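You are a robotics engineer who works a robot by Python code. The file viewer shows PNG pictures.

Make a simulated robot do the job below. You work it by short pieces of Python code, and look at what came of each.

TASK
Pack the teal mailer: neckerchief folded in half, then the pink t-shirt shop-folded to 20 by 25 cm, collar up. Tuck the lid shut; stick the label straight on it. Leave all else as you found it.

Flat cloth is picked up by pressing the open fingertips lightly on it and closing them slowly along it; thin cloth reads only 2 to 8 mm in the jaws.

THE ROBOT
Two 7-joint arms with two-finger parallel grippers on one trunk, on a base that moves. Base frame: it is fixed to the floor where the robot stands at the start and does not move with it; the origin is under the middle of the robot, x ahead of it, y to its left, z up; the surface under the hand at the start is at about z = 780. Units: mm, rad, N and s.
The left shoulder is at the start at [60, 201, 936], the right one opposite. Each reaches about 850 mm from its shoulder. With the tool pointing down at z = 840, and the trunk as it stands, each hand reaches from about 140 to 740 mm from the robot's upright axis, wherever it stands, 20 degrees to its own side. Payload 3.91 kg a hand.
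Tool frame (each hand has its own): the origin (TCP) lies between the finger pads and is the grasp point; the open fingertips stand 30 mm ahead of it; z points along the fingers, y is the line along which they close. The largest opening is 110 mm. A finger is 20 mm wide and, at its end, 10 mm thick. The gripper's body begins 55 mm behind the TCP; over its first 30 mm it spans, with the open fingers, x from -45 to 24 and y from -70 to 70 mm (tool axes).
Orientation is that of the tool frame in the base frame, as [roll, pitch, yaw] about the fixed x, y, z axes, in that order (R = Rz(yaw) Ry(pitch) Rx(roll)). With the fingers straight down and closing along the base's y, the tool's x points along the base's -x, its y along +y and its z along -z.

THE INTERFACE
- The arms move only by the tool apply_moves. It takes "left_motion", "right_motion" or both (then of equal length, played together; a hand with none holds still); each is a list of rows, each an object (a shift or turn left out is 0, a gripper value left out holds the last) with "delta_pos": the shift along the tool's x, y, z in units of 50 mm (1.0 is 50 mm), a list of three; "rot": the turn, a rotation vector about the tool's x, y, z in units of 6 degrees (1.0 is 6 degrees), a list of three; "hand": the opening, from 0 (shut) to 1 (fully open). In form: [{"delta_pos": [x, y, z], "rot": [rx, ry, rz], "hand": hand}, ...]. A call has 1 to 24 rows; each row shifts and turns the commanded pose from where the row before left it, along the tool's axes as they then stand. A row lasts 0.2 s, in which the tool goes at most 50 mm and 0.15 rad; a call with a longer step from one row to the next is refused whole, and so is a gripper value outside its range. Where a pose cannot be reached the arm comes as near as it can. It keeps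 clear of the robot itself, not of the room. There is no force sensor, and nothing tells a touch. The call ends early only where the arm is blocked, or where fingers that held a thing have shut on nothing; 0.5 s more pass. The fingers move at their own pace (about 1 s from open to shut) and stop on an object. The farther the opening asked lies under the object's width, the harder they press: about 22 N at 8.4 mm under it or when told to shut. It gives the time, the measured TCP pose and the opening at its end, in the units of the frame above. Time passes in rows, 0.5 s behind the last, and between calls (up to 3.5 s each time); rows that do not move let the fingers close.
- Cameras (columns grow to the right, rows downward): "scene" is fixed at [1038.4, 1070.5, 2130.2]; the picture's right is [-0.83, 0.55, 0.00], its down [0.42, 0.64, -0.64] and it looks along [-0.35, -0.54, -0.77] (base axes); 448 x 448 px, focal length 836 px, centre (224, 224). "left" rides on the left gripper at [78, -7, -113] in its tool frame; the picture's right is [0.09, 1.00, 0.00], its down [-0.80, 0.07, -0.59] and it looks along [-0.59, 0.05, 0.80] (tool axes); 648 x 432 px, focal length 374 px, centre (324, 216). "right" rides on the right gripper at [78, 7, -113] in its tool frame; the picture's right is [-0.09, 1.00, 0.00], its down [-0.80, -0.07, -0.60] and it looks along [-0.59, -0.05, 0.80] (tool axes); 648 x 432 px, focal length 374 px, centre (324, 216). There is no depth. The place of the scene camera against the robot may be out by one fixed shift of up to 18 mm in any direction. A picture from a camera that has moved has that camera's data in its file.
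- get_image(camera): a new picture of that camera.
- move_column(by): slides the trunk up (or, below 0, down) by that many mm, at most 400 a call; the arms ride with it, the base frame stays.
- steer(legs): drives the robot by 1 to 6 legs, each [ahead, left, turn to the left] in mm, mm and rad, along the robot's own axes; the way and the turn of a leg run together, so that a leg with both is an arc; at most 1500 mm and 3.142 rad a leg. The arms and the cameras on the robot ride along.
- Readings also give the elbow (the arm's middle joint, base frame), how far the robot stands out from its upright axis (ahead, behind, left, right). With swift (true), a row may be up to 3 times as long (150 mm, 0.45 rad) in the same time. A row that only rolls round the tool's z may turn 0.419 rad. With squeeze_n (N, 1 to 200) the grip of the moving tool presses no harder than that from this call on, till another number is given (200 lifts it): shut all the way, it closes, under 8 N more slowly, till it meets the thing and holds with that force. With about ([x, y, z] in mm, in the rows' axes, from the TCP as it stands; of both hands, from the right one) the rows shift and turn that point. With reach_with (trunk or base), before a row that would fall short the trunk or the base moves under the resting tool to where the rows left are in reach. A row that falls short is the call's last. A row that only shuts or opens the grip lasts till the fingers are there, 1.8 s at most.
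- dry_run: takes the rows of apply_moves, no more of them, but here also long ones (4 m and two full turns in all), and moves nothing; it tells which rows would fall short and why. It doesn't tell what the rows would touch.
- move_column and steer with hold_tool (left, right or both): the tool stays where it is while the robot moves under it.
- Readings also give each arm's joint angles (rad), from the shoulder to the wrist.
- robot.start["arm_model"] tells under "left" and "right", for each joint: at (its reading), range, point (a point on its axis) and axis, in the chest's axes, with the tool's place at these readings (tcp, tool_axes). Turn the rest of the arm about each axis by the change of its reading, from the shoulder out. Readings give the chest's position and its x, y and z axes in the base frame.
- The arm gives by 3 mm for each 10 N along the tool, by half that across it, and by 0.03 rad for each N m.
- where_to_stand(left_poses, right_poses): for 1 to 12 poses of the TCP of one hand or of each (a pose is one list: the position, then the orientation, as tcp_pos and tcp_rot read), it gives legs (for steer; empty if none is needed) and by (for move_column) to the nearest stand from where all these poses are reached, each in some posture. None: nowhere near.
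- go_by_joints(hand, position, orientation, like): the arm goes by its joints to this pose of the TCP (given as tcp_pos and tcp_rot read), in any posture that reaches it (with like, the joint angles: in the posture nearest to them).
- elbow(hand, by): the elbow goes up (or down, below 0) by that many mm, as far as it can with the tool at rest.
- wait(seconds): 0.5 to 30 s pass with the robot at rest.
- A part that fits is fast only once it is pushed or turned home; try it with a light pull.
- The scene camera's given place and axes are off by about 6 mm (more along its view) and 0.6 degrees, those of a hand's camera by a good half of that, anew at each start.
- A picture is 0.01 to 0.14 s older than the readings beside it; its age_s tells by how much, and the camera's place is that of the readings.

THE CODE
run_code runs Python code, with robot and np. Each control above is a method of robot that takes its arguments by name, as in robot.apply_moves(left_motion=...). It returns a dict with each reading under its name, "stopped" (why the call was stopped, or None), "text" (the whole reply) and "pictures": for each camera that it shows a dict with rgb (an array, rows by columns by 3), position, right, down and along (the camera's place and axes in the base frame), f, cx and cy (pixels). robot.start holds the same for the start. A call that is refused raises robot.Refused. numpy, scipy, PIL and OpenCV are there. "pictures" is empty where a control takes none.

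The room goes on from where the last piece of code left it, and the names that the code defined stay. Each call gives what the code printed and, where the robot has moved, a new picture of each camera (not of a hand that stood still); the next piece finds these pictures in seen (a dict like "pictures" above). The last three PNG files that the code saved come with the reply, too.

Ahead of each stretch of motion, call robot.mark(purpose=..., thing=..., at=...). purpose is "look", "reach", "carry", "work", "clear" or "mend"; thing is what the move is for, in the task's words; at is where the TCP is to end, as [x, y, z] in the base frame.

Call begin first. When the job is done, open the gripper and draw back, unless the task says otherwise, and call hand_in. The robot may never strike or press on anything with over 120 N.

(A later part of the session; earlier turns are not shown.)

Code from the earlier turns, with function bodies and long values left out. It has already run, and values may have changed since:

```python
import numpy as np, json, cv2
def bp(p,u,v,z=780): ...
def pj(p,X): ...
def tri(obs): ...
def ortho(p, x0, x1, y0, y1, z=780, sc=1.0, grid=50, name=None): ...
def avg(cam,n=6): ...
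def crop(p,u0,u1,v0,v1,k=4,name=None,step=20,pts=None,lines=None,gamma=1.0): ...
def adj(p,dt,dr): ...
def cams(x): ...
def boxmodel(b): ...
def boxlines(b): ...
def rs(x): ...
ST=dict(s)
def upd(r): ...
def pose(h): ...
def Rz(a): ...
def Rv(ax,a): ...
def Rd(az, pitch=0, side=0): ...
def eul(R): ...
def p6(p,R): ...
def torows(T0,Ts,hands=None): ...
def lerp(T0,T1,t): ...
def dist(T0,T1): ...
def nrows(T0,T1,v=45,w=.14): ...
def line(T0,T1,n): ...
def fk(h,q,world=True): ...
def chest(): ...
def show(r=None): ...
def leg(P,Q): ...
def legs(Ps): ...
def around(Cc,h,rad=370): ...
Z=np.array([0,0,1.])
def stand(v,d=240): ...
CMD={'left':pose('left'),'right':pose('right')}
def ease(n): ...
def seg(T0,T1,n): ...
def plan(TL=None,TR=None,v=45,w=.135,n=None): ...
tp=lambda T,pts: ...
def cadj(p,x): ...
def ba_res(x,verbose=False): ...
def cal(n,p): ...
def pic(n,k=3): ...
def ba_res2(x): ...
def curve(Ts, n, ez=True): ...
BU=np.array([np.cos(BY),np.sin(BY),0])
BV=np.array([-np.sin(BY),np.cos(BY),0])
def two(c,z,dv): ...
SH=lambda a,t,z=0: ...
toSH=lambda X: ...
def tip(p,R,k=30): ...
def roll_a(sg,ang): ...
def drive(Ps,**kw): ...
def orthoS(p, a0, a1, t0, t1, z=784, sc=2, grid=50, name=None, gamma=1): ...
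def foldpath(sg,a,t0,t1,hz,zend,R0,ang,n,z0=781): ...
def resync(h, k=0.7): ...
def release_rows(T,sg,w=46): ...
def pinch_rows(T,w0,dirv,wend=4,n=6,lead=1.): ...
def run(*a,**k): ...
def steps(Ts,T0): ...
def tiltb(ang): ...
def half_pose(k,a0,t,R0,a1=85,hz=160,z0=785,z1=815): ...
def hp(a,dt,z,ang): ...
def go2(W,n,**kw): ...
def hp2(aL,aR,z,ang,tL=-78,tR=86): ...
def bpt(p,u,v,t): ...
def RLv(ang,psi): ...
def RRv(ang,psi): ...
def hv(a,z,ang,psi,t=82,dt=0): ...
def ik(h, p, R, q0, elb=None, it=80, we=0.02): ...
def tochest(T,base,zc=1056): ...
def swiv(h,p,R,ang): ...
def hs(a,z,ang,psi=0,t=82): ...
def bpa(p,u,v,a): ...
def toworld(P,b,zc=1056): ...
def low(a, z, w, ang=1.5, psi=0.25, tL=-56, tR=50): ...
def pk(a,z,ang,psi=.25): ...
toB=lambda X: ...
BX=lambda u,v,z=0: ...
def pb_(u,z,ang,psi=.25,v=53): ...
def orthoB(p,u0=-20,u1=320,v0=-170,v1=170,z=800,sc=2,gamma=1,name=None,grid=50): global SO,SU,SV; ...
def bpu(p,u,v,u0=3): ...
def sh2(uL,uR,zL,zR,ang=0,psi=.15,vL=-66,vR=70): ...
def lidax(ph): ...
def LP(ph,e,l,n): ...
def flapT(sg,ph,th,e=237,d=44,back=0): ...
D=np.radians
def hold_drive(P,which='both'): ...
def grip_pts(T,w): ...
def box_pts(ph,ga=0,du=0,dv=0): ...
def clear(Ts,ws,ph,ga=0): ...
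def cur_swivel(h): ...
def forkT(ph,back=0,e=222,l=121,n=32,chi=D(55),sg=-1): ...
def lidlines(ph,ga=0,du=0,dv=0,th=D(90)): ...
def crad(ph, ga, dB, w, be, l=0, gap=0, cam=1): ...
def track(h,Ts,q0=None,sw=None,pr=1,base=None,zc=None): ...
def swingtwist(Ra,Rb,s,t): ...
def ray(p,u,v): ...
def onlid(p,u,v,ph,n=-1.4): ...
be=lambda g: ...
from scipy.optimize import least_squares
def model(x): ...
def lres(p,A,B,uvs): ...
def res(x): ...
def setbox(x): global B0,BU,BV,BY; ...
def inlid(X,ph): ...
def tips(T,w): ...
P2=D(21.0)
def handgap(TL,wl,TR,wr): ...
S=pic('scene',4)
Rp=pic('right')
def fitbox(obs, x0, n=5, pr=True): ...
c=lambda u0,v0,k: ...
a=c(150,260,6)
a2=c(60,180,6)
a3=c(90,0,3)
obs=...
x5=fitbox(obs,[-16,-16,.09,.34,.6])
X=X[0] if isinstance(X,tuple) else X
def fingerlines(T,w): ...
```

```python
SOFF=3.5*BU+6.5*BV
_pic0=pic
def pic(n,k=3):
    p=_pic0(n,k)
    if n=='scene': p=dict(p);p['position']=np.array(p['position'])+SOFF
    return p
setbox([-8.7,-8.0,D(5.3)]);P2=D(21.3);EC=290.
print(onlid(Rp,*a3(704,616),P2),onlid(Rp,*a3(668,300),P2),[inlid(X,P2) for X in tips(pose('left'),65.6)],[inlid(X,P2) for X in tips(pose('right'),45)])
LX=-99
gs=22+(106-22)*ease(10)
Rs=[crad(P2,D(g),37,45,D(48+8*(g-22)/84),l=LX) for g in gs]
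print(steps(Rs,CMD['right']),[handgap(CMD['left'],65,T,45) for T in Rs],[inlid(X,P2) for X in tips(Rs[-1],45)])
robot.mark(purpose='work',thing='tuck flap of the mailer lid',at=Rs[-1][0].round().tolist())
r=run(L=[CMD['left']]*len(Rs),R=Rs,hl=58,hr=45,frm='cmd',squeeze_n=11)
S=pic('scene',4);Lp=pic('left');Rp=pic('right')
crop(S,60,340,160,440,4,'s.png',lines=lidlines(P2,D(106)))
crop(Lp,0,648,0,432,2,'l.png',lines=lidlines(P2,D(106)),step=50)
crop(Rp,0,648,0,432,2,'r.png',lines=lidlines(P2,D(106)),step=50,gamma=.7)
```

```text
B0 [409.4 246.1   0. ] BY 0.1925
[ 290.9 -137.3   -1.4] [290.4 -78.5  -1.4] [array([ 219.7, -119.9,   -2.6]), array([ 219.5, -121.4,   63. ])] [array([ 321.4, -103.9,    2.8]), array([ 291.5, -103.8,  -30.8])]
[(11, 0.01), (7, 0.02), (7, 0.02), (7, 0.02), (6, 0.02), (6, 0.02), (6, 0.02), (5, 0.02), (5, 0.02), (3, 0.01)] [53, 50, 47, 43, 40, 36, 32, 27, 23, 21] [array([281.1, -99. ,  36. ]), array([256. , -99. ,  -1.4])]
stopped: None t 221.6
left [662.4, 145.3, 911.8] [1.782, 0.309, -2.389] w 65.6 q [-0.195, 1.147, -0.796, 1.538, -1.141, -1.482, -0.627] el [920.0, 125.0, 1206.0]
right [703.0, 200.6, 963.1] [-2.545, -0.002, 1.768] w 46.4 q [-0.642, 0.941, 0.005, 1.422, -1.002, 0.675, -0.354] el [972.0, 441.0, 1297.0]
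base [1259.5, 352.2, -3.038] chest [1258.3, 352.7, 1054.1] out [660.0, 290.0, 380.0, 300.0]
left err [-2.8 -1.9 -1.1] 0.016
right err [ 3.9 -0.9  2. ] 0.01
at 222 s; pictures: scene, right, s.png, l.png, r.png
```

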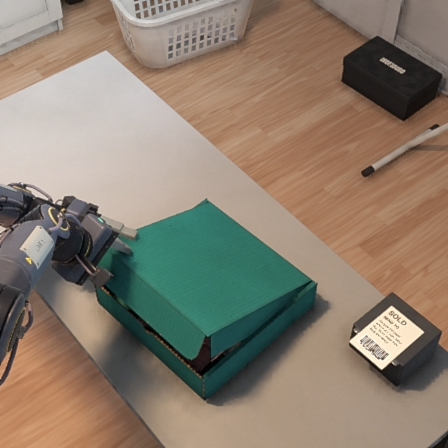

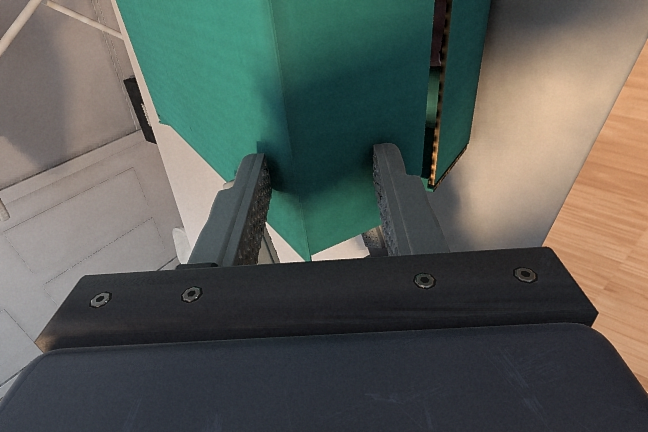

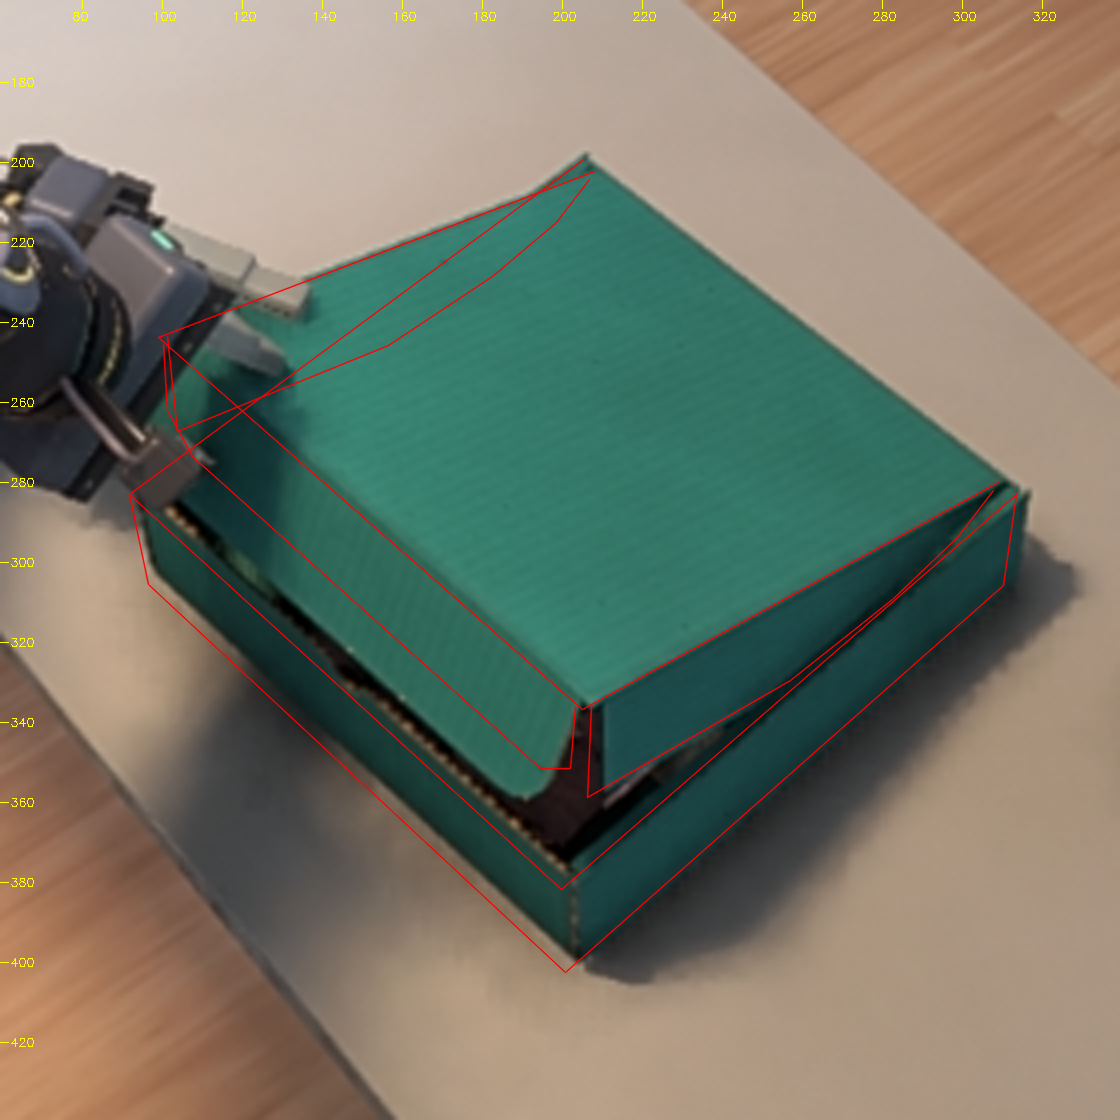

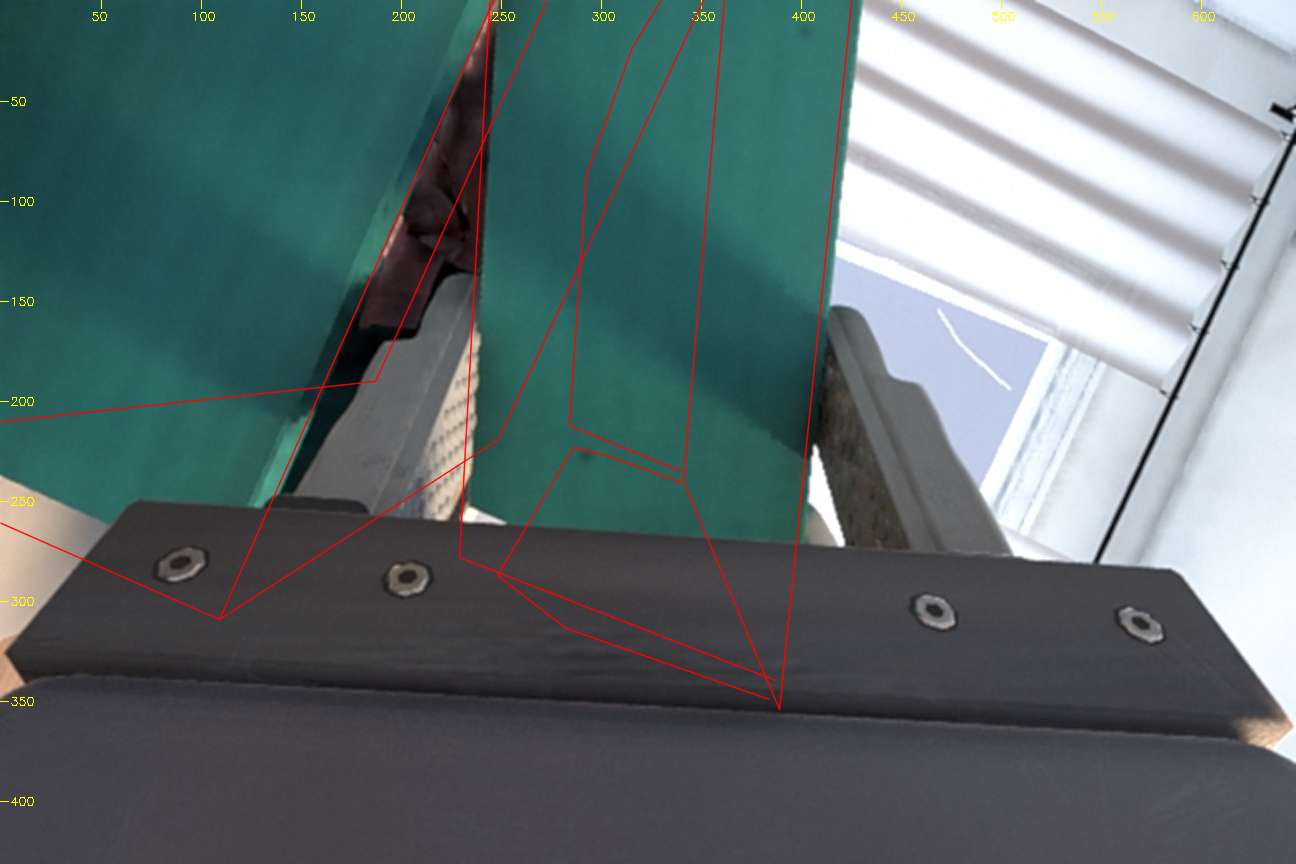

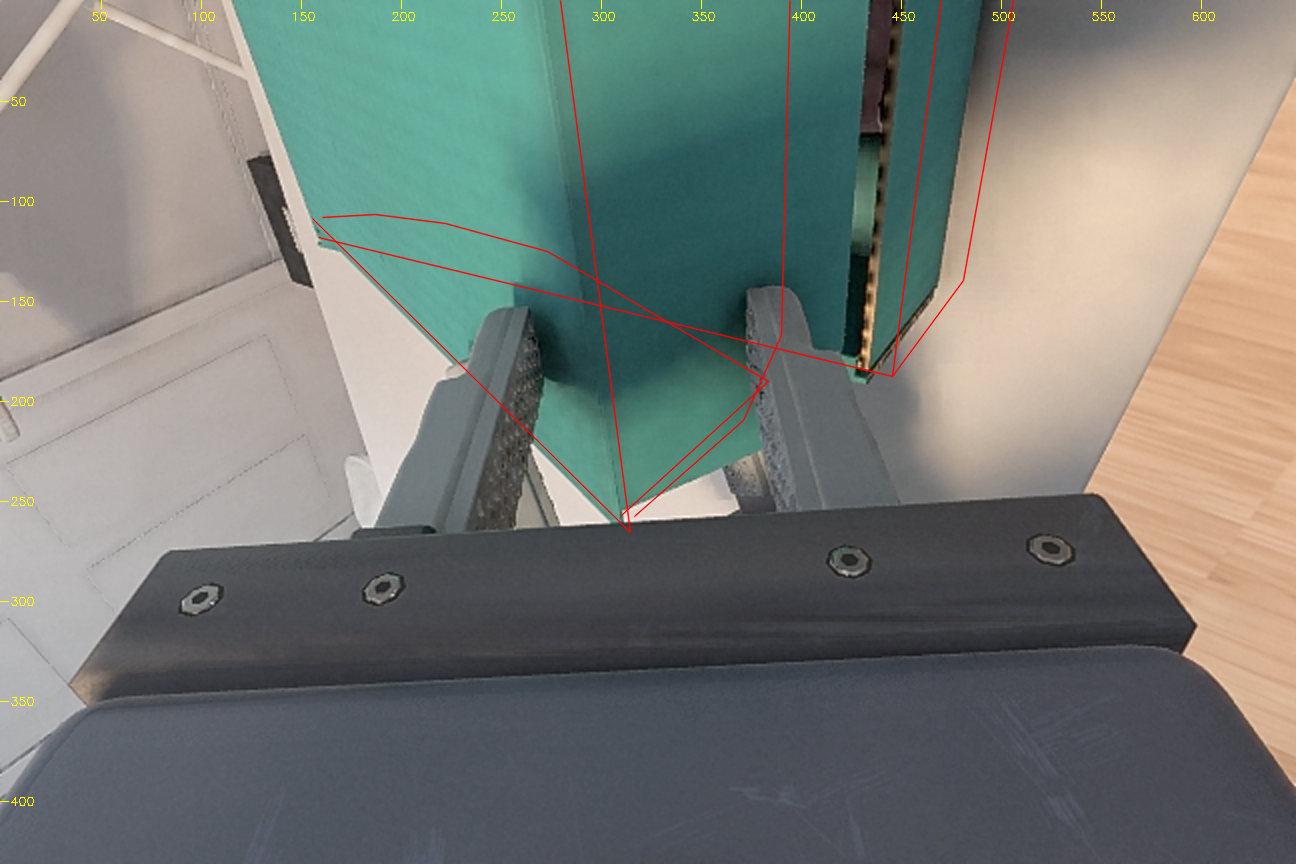

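```python
crop(Rp,140,510,0,280,3,'r.png',step=20,gamma=.6)
crop(S,150,330,260,420,6,'s.png',step=10,gamma=.7)
```

```text
at 222 s; pictures: r.png, s.png
```

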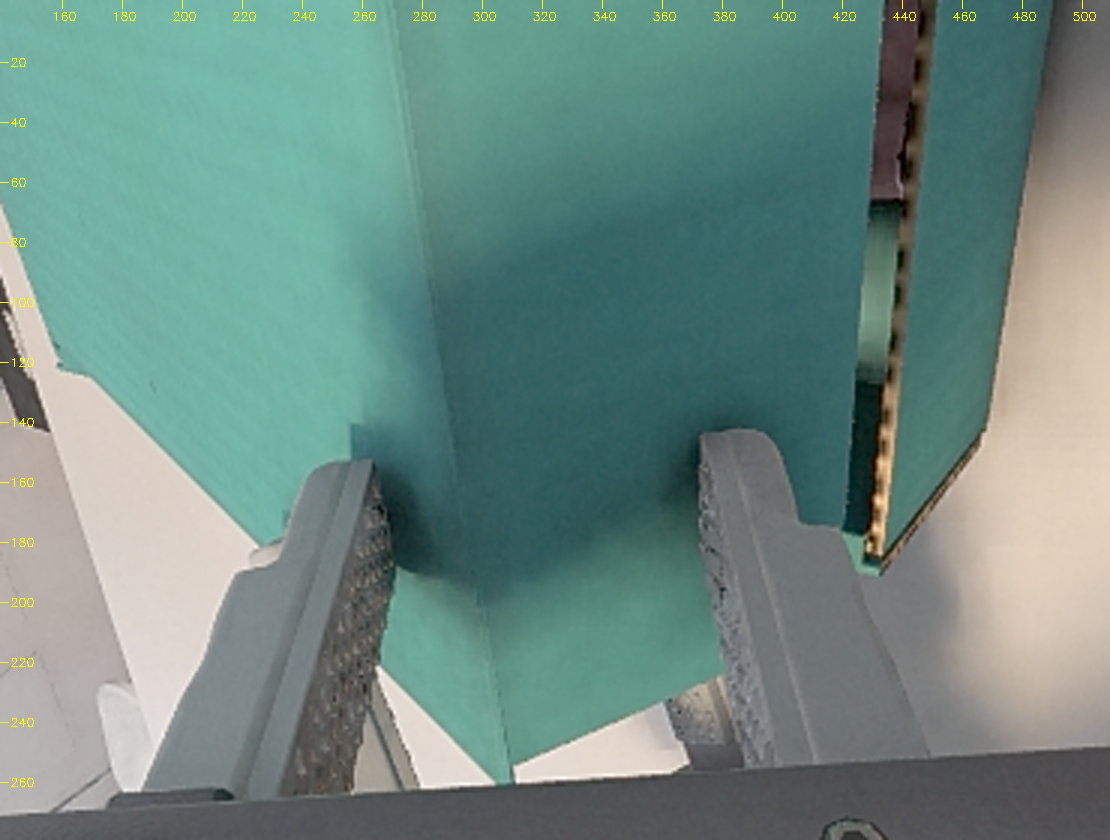

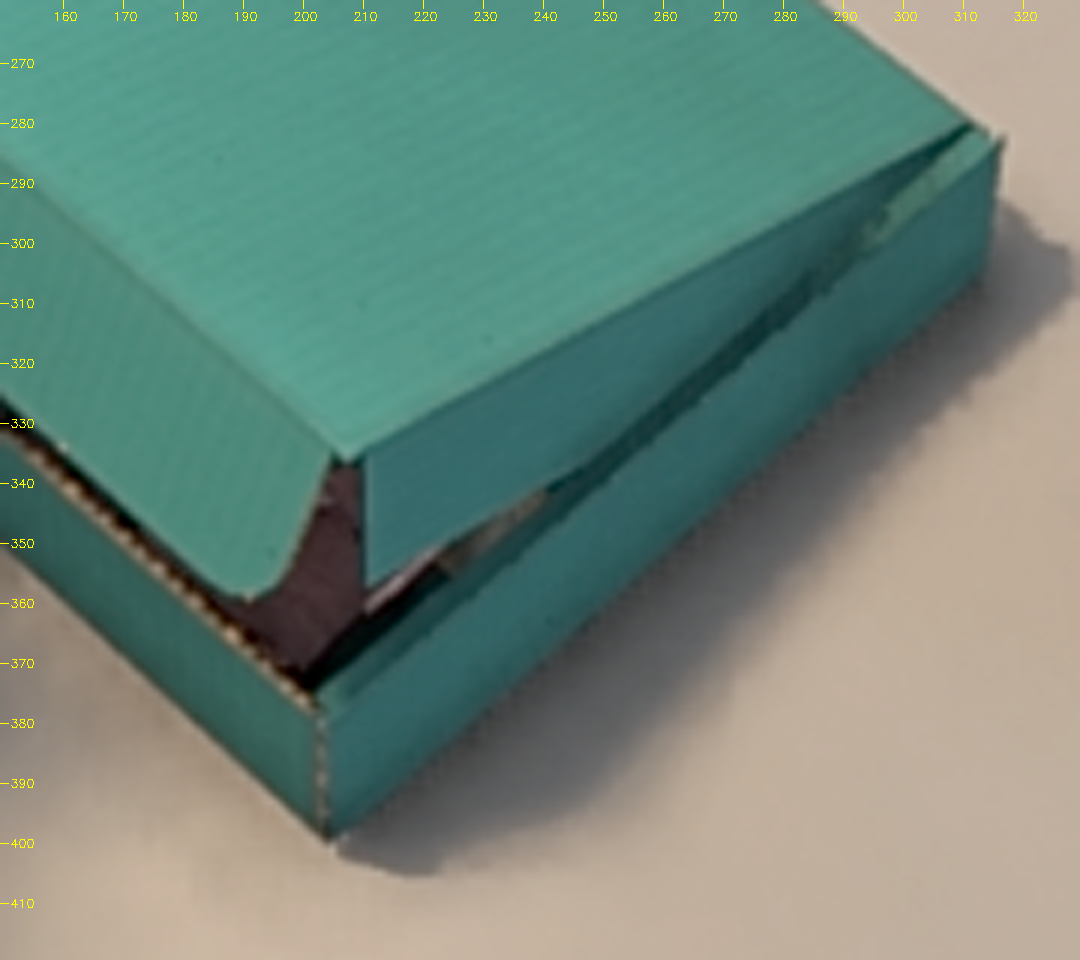

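```python
a=c(150,260,6);a3=c(140,0,3)
obs=[(S,lambda b,l,t:b(1,147,856),a(1003,143),.6),(S,lambda b,l,t:b(1,147,780),a(982,275),.6),(S,lambda b,l,t:b(297,147,856),a(322,712),.6),(S,lambda b,l,t:b(297,147,780),a(327,843),.6),
(S,lambda b,l,t:l(290,137,-1.4),a(347,462),.6),(S,lambda b,l,t:l(0,137,-1.4),a(968,122),.6),(S,lambda b,l,t:b(1,-147,856),(206.3,197.8),.6),
(S,lambda b,l,t:(t(63,0),t(63,110)),[a(0,396),a(200,577)],.6),
(Rp,lambda b,l,t:(l(291,-137,-1),l(291,0,-1)),[a3(400,60),a3(440,370),a3(507,750)],.5),(Rp,lambda b,l,t:(t(63,0),t(63,-110)),[a3(882,10),a3(846,510)],.5),(Rp,lambda b,l,t:b(1,-147,856),a3(58,368),.4),(Rp,lambda b,l,t:(t(0,-133),t(40,-133)),[a3(514,765),a3(720,675)],.5),
(Rp,lambda b,l,t:(l(0,-137,-1.4),l(290,-137,-1.4)),[a3(150,440),a3(490,775)],.5),
(Rp,lambda b,l,t:(b(297,-137,856),b(297,0,856)),[a3(936,10),a3(886,540)],.5),(Rp,lambda b,l,t:(b(297,-137,780),b(297,0,780)),[a3(1051,10),a3(988,420)],.5),(Rp,lambda b,l,t:b(297,-147,856),a3(881,575),.4)]
x5=fitbox(obs,[-14,-8,.09,.37,1.4]);x8=fitbox(obs,x5,8)
setbox(x5);P3=x5[3]
print('R',[inlid(X,P3) for X in tips(pose('right'),46.4)],'L',[inlid(X,P3) for X in tips(pose('left'),65.6)])
```

```text
[-16.1 -10.5] [ 5.1 20.8 81.6] [] [-0.8 -1.8 -0.6 -1.4 -0.7  0.1 -0.7 -0.5 -0.2 -1.2  0.2 -1.4  0.6 -0.4 -0.9 -0.8  0.3  0.9 -1.2 -0.5  0.5 -1.8 -1.7 -0.6  0.8  0.  -0.3  0.8 -0.6  1.1  0.4 -0.1 -1.6]
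[-15.7 -12.2] [ 5.3 20.6 81.3] [-1.54 -0.01 -0.01] [-1.1 -1.4 -1.2 -1.1 -0.6  0.1 -1.  -0.5  0.3 -0.9 -0.1 -1.1  0.3 -0.4 -0.9 -0.8  0.4  0.9 -1.5 -0.5  0.5 -1.1 -1.3 -1.2  0.7 -0.2 -0.4  0.4 -0.8  1.4  0.7 -0.4 -0.9]
B0 [402.1 243.4   0. ] BY 0.1897
R [array([293.7, -98.3,  36.3]), array([267. , -98.7,  -1.7])] L [array([ 224.1, -118.6,   -1.9]), array([ 224.7, -119.8,   63.6])]
at 222 s; pictures: none, as the robot has not moved
```

```python
def pinch(ph,ga,dA,dB,l,lift=0):
    # finger A's inner tip edge on the lid dA behind the crease, finger B's on the flap dB below it
    A=np.array([290-dA,-1.4-lift]);Bp=np.array([290+dB*np.cos(ga)+1.4*np.sin(ga),dB*np.sin(ga)-1.4*np.cos(ga)])
    d=Bp-A;w=np.linalg.norm(d);b_=np.arctan2(d[1],d[0])
    return crad(ph,ga,dB,w,b_,l=l),w,np.degrees(b_)
LX=-98.5
Tn,w,b_=pinch(P3,D(82),23,36.5,LX);print(w,b_,dist(Tn,pose('right')))
OFF=CMD['right'][0]-pose('right')[0];print(OFF)
gs=82+26*ease(6);dAs=23+13*ease(6);lf=[2,3,3,3,2,0]
PP=[pinch(P3,D(g),da,36.5,LX,li) for g,da,li in zip(gs,dAs,lf)]
Rs=[(T[0]+OFF,T[1]) for T,w,b_ in PP];ws=[w-1 for T,w,b_ in PP]
print(np.round(ws,1),[round(p[2]) for p in PP],steps(Rs,CMD['right']),[handgap(pose('left'),65,p[0],p[1]) for p in PP])
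```

```text
47.57388714629626 51.72931230527822 (np.float64(1.4795004713732873), np.float64(0.05710189299003935))
[-3.85  0.86 -2.  ]
[48.2 48.8 48.4 47.7 46.  43.9] [54, 55, 56, 56, 56, 55] [(2, 0.03), (3, 0.03), (3, 0.01), (3, 0.01), (3, 0.01), (2, 0.02)] [25, 23, 21, 19, 17, 16]
at 222 s; pictures: none, as the robot has not moved
```

```python
s_=ease(6);gs=82+27*s_
Rs=[crad(P3,D(g),36.5,46.4,D(55.5+3.5*min(1,2*k)),l=LX) for g,k in zip(gs,s_)]
Rs=[(T[0]+OFF,T[1]) for T in Rs]
print(steps(Rs,CMD['right']))
robot.mark(purpose='work',thing='tuck flap of the mailer lid',at=Rs[-1][0].round().tolist())
r=run(R=Rs,hr=45,frm='cmd',squeeze_n=22)
S=pic('scene',4);Lp=pic('left');Rp=pic('right')
crop(S,60,340,160,440,4,'s.png',lines=lidlines(P3,D(108)))
crop(Lp,0,648,0,432,2,'l.png',lines=lidlines(P3,D(108)),step=50)
crop(Rp,140,510,0,280,3,'r.png',lines=lidlines(P3,D(108)),step=20,gamma=.6)
print('left err',pose('left')[0]-CMD['left'][0])
```

```text
[(2, 0.01), (3, 0.02), (3, 0.02), (3, 0.0), (3, 0.0), (2, 0.0)]
stopped: None t 223.1
left [663.5, 145.9, 912.2] [1.782, 0.307, -2.387] w 65.3 q [-0.197, 1.143, -0.798, 1.543, -1.141, -1.482, -0.628] el [920.0, 126.0, 1206.0]
right [691.1, 198.7, 959.1] [-2.484, 0.0, 1.766] w 45.3 q [-0.67, 0.962, -0.052, 1.424, -1.07, 0.613, -0.274] el [974.0, 431.0, 1295.0]
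base [1259.5, 352.2, -3.038] chest [1258.4, 352.6, 1054.1] out [650.0, 290.0, 380.0, 300.0]
right err [ 2.8 -0.6  1.7] 0.011
left err [-1.67 -1.27 -0.7 ]
at 223 s; pictures: scene, right, s.png, l.png, r.png
```

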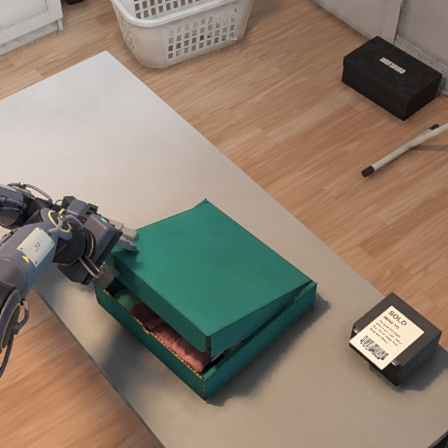

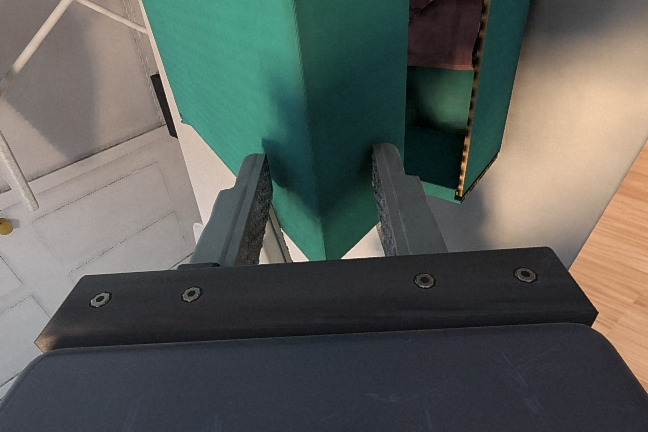

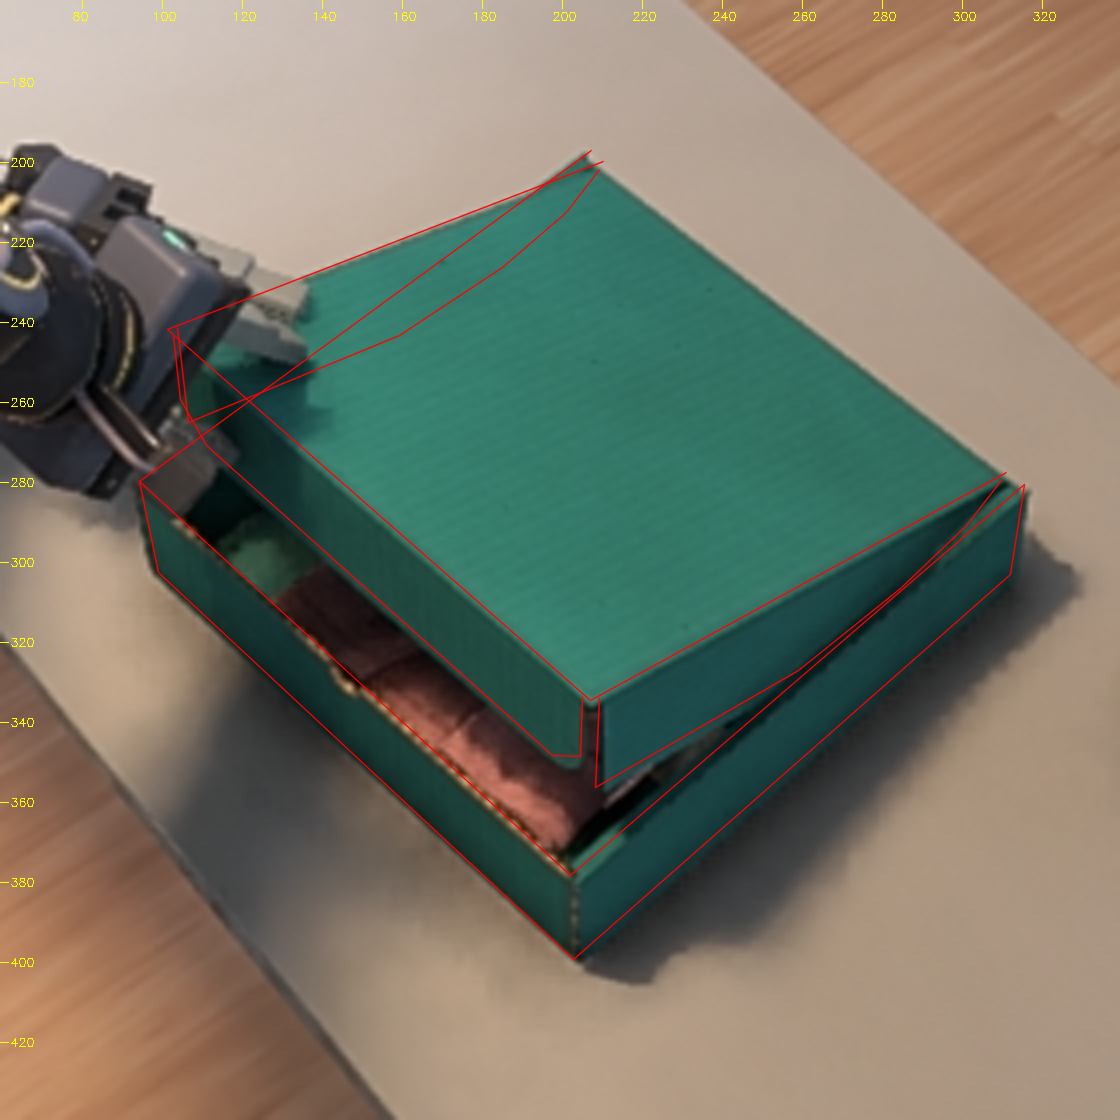

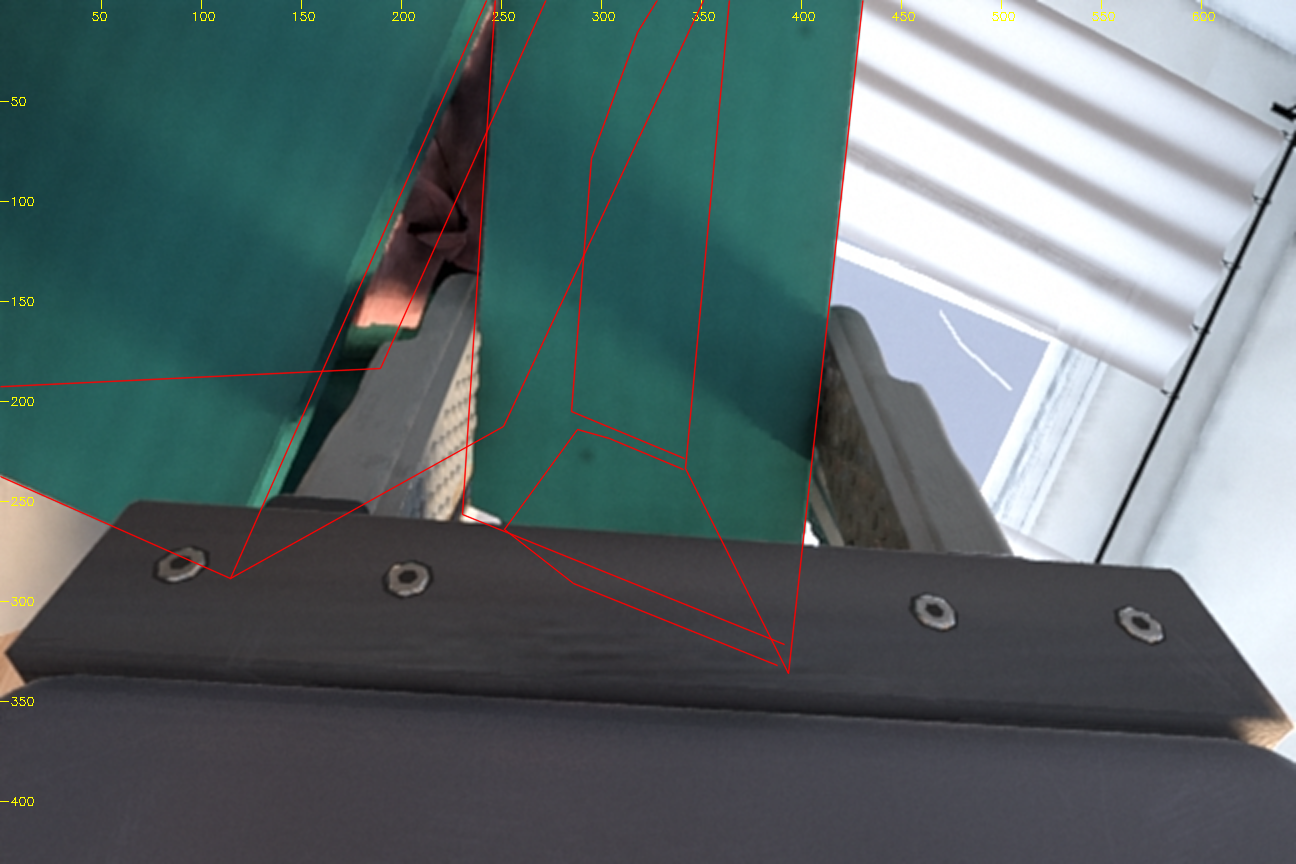

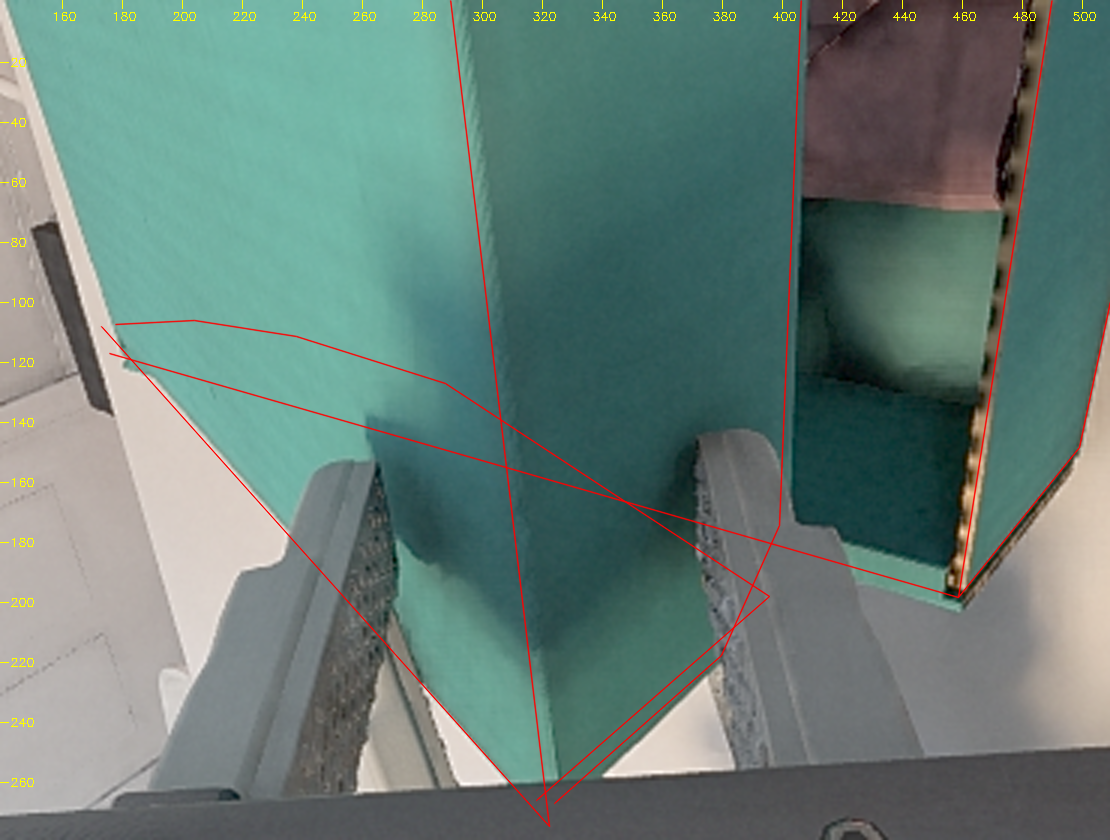

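```python
Tn,w,b_=pinch(P3,D(123),36,36.5,LX);print(w,b_)
Tp=(Tn[0]+OFF*.45,Tn[1])
Rs=[lerp(CMD['right'],Tp,k) for k in(0,.2,.55,.85,1)]
Rs[0]=lerp(CMD['right'],Tp,.04)
print(steps(Rs,CMD['right']),handgap(pose('left'),65,Tp,37))
r=run(R=Rs,hr=[41.5,38.5,35,35,35],frm='cmd')
S=pic('scene',4);Lp=pic('left');Rp=pic('right')
crop(S,60,340,160,440,4,'s.png',lines=lidlines(P3,D(123)))
crop(Lp,0,648,0,432,2,'l.png',lines=lidlines(P3,D(123)),step=50)
crop(Rp,140,530,0,280,3,'r.png',lines=lidlines(P3,D(123)),step=20,gamma=.6)
print('left err',pose('left')[0]-CMD['left'][0]);print('R',[inlid(X,P3) for X in tips(pose('right'),ST['right_width'])])
```

```text
37.057303278715366 62.17940307412011
[(0, 0.0), (0, 0.01), (1, 0.02), (1, 0.02), (0, 0.01)] 14
stopped: None t 224.5
left [663.7, 145.7, 912.0] [1.784, 0.307, -2.389] w 65.6 q [-0.197, 1.145, -0.798, 1.543, -1.143, -1.482, -0.628] el [920.0, 126.0, 1206.0]
right [690.0, 198.2, 958.2] [-2.424, 0.002, 1.765] w 35.6 q [-0.721, 0.967, -0.126, 1.461, -1.152, 0.548, -0.154] el [984.0, 421.0, 1298.0]
base [1259.5, 352.2, -3.038] chest [1258.6, 352.6, 1054.1] out [650.0, 290.0, 380.0, 300.0]
right err [2.9 0.  2.4] 0.007
left err [-1.47 -1.47 -0.9 ]
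R [array([272.7, -98.4,  29.8]), array([256. , -98.5,  -1.6])]
at 224 s; pictures: scene, right, s.png, l.png, r.png
```

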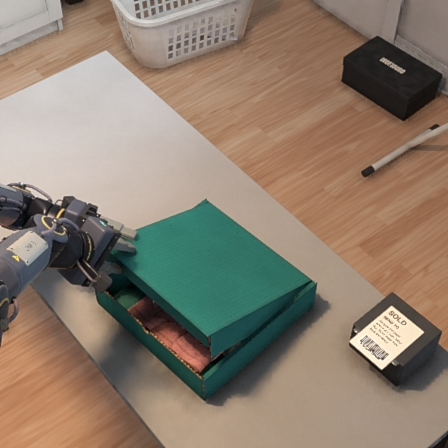

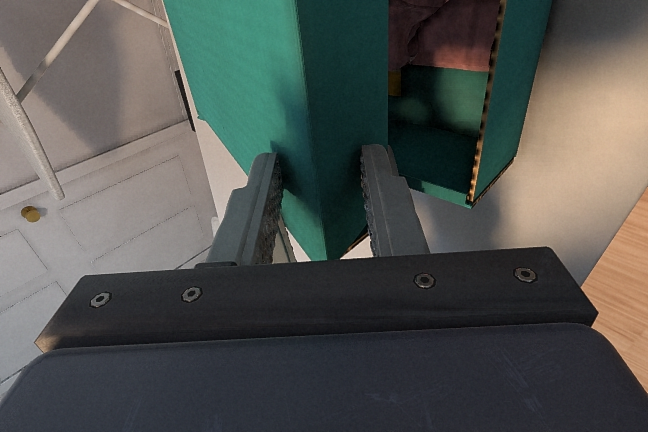

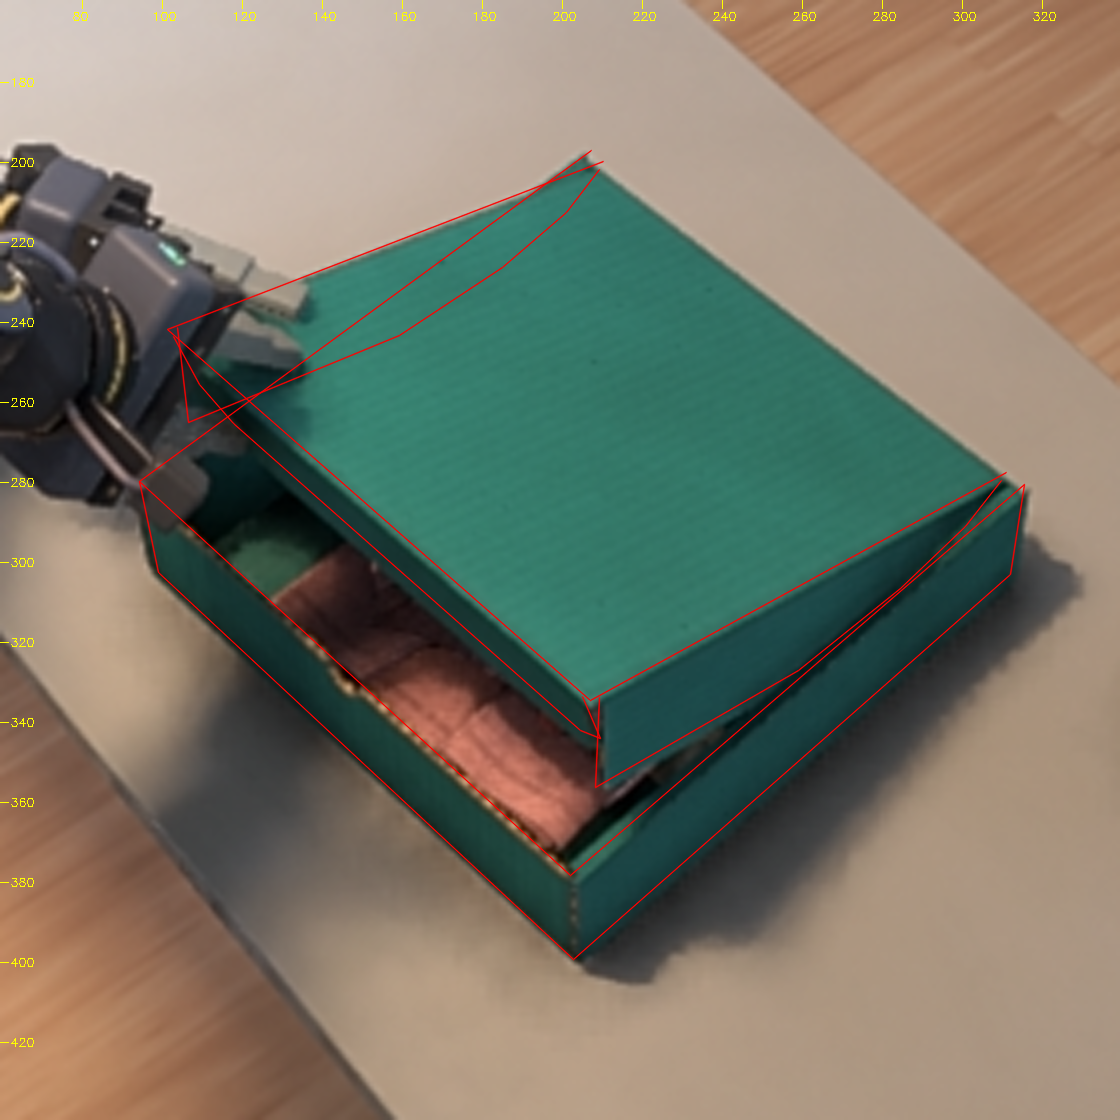

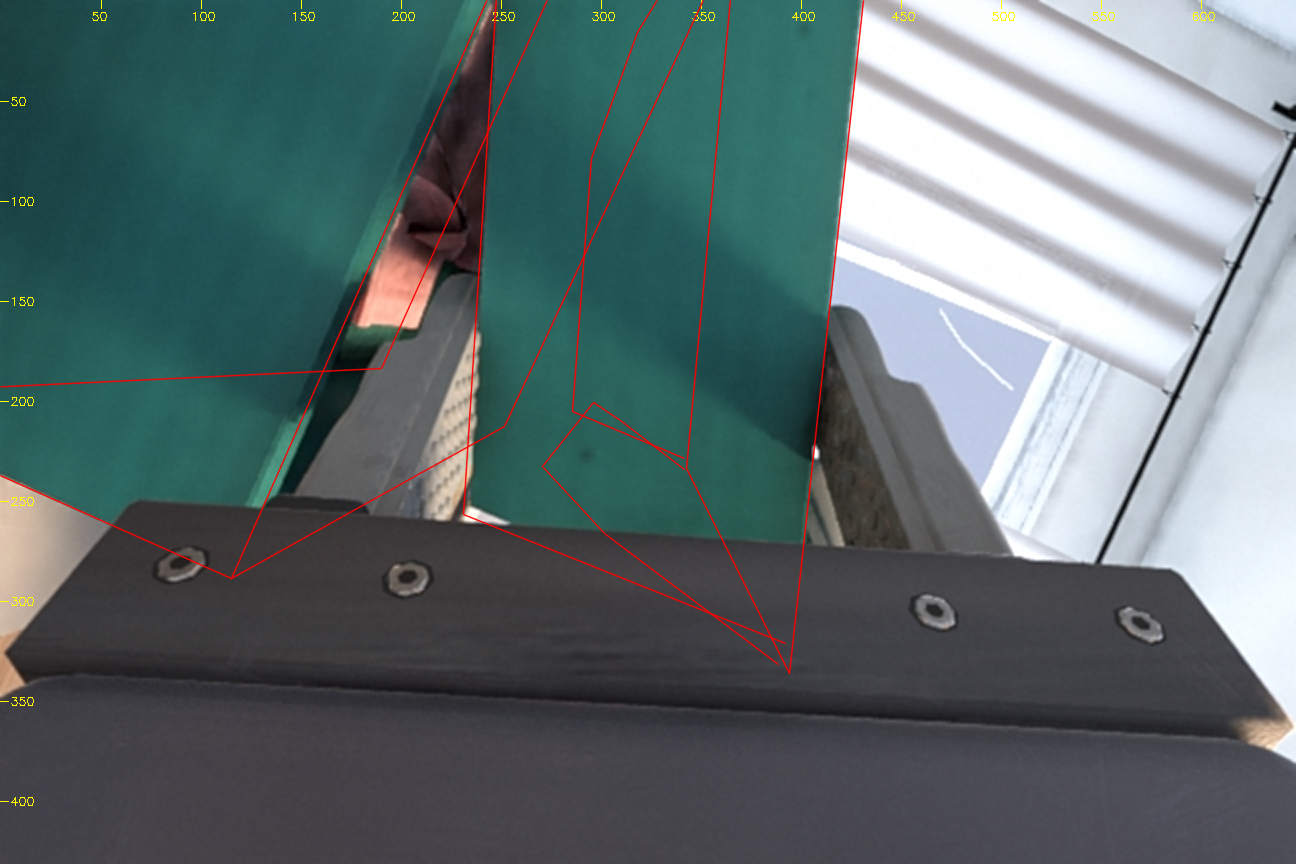

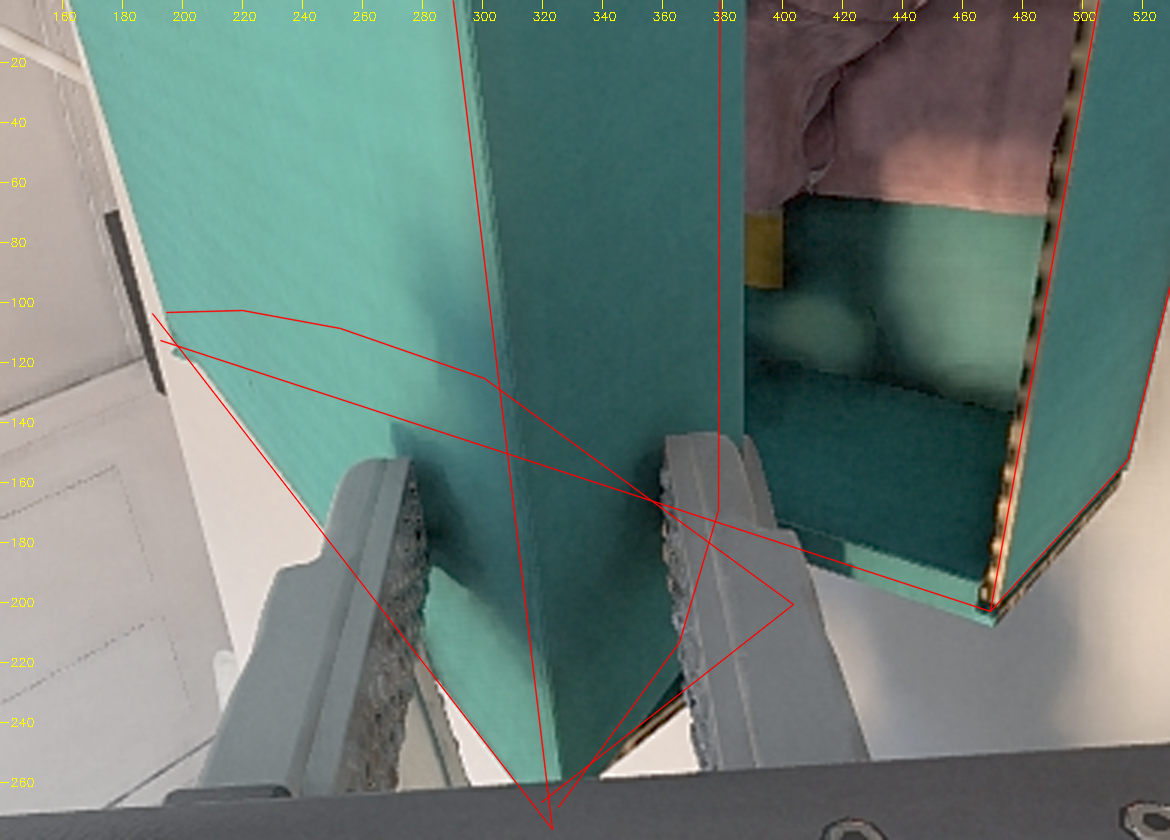

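```python
def swing(T,dph):
    # turn a pose about the lid's hinge; dph<0 closes
    O=LP(0,0,0,0);Q=Rv(BV,-dph);return (O+Q@(T[0]-O),Q@T[1])
Tr=(CMD['right'][0]+.75*(pose('right')[0]-CMD['right'][0]),CMD['right'][1])
TL=CMD['left'];zL=TL[1][:,2]
bk=[0,0,12,34,56,72,80,80,80,80,80,80]
Ls=[(TL[0]-zL*b_+Z*max(0,b_-40)*.5,TL[1]) for b_ in bk]
P4=D(8.8)
dp=[0,0,0,0]+list((P4-P3)*ease(8))
Rs=[swing(Tr,d_) for d_ in dp]
print(steps(Ls,TL),steps(Rs,CMD['right']))
print([toB(X).round(1) for X in tips(Rs[-1],35.6)],'finger B lowest',toB(grip_pts(Rs[-1],35.6)[0][np.argmin(grip_pts(Rs[-1],35.6)[0][:,2])]).round(1),'body lowest',grip_pts(Rs[-1],35.6)[1][:,2].min())
print([handgap(a_,73,b_,36) for a_,b_ in zip(Ls,Rs)])
if run(L=Ls,R=Rs,dry=True):
    robot.mark(purpose='work',thing='lid of the teal mailer',at=Rs[-1][0].round().tolist())
    r=run(L=Ls,R=Rs,hl=73,hr=35,frm='cmd')
    S=pic('scene',4);Lp=pic('left');Rp=pic('right')
    crop(S,60,340,160,440,4,'s.png',lines=lidlines(P4,D(120)))
    crop(Lp,0,648,0,432,2,'l.png',lines=lidlines(P4,D(120)),step=50)
    crop(Rp,140,530,0,280,3,'r.png',lines=lidlines(P4,D(120)),step=20,gamma=.6)
```

```text
[(0, 0.0), (0, 0.0), (12, 0.0), (22, 0.0), (25, 0.0), (19, 0.0), (10, 0.0), (0, 0.0), (0, 0.0), (0, 0.0), (0, 0.0), (0, 0.0)] [(3, 0.0), (0, 0.0), (0, 0.0), (0, 0.0), (4, 0.01), (9, 0.03), (9, 0.03), (9, 0.03), (9, 0.03), (9, 0.03), (9, 0.03), (4, 0.01)]
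[array([275.4, -98.5, 866.9]), array([254.2, -98.5, 895.4])] finger B lowest [ 281.4 -108.5  858.8] body lowest 881.2853723803713
[14, 14, 15, 32, 50, 55, 52, 50, 50, 51, 52, 53]
every row is in reach
stopped: None t 227.8
left [714.5, 85.6, 949.1] [1.792, 0.311, -2.395] w 73.5 q [-0.15, 1.012, -0.909, 1.653, -1.286, -1.62, -0.632] el [942.0, 98.0, 1238.0]
right [705.1, 200.4, 899.7] [-2.21, 0.0, 1.763] w 37.0 q [-0.97, 1.154, -0.463, 1.637, -1.932, 0.394, 0.909] el [1027.0, 339.0, 1271.0]
base [1259.5, 352.2, -3.038] chest [1258.6, 352.5, 1054.5] out [610.0, 290.0, 440.0, 300.0]
left err [ 0.3 -0.6 -0.6] 0.006
right err [ 0.7 -0.7  0.7] 0.003
at 228 s; pictures: scene, right, left, s.png, l.png, r.png
```

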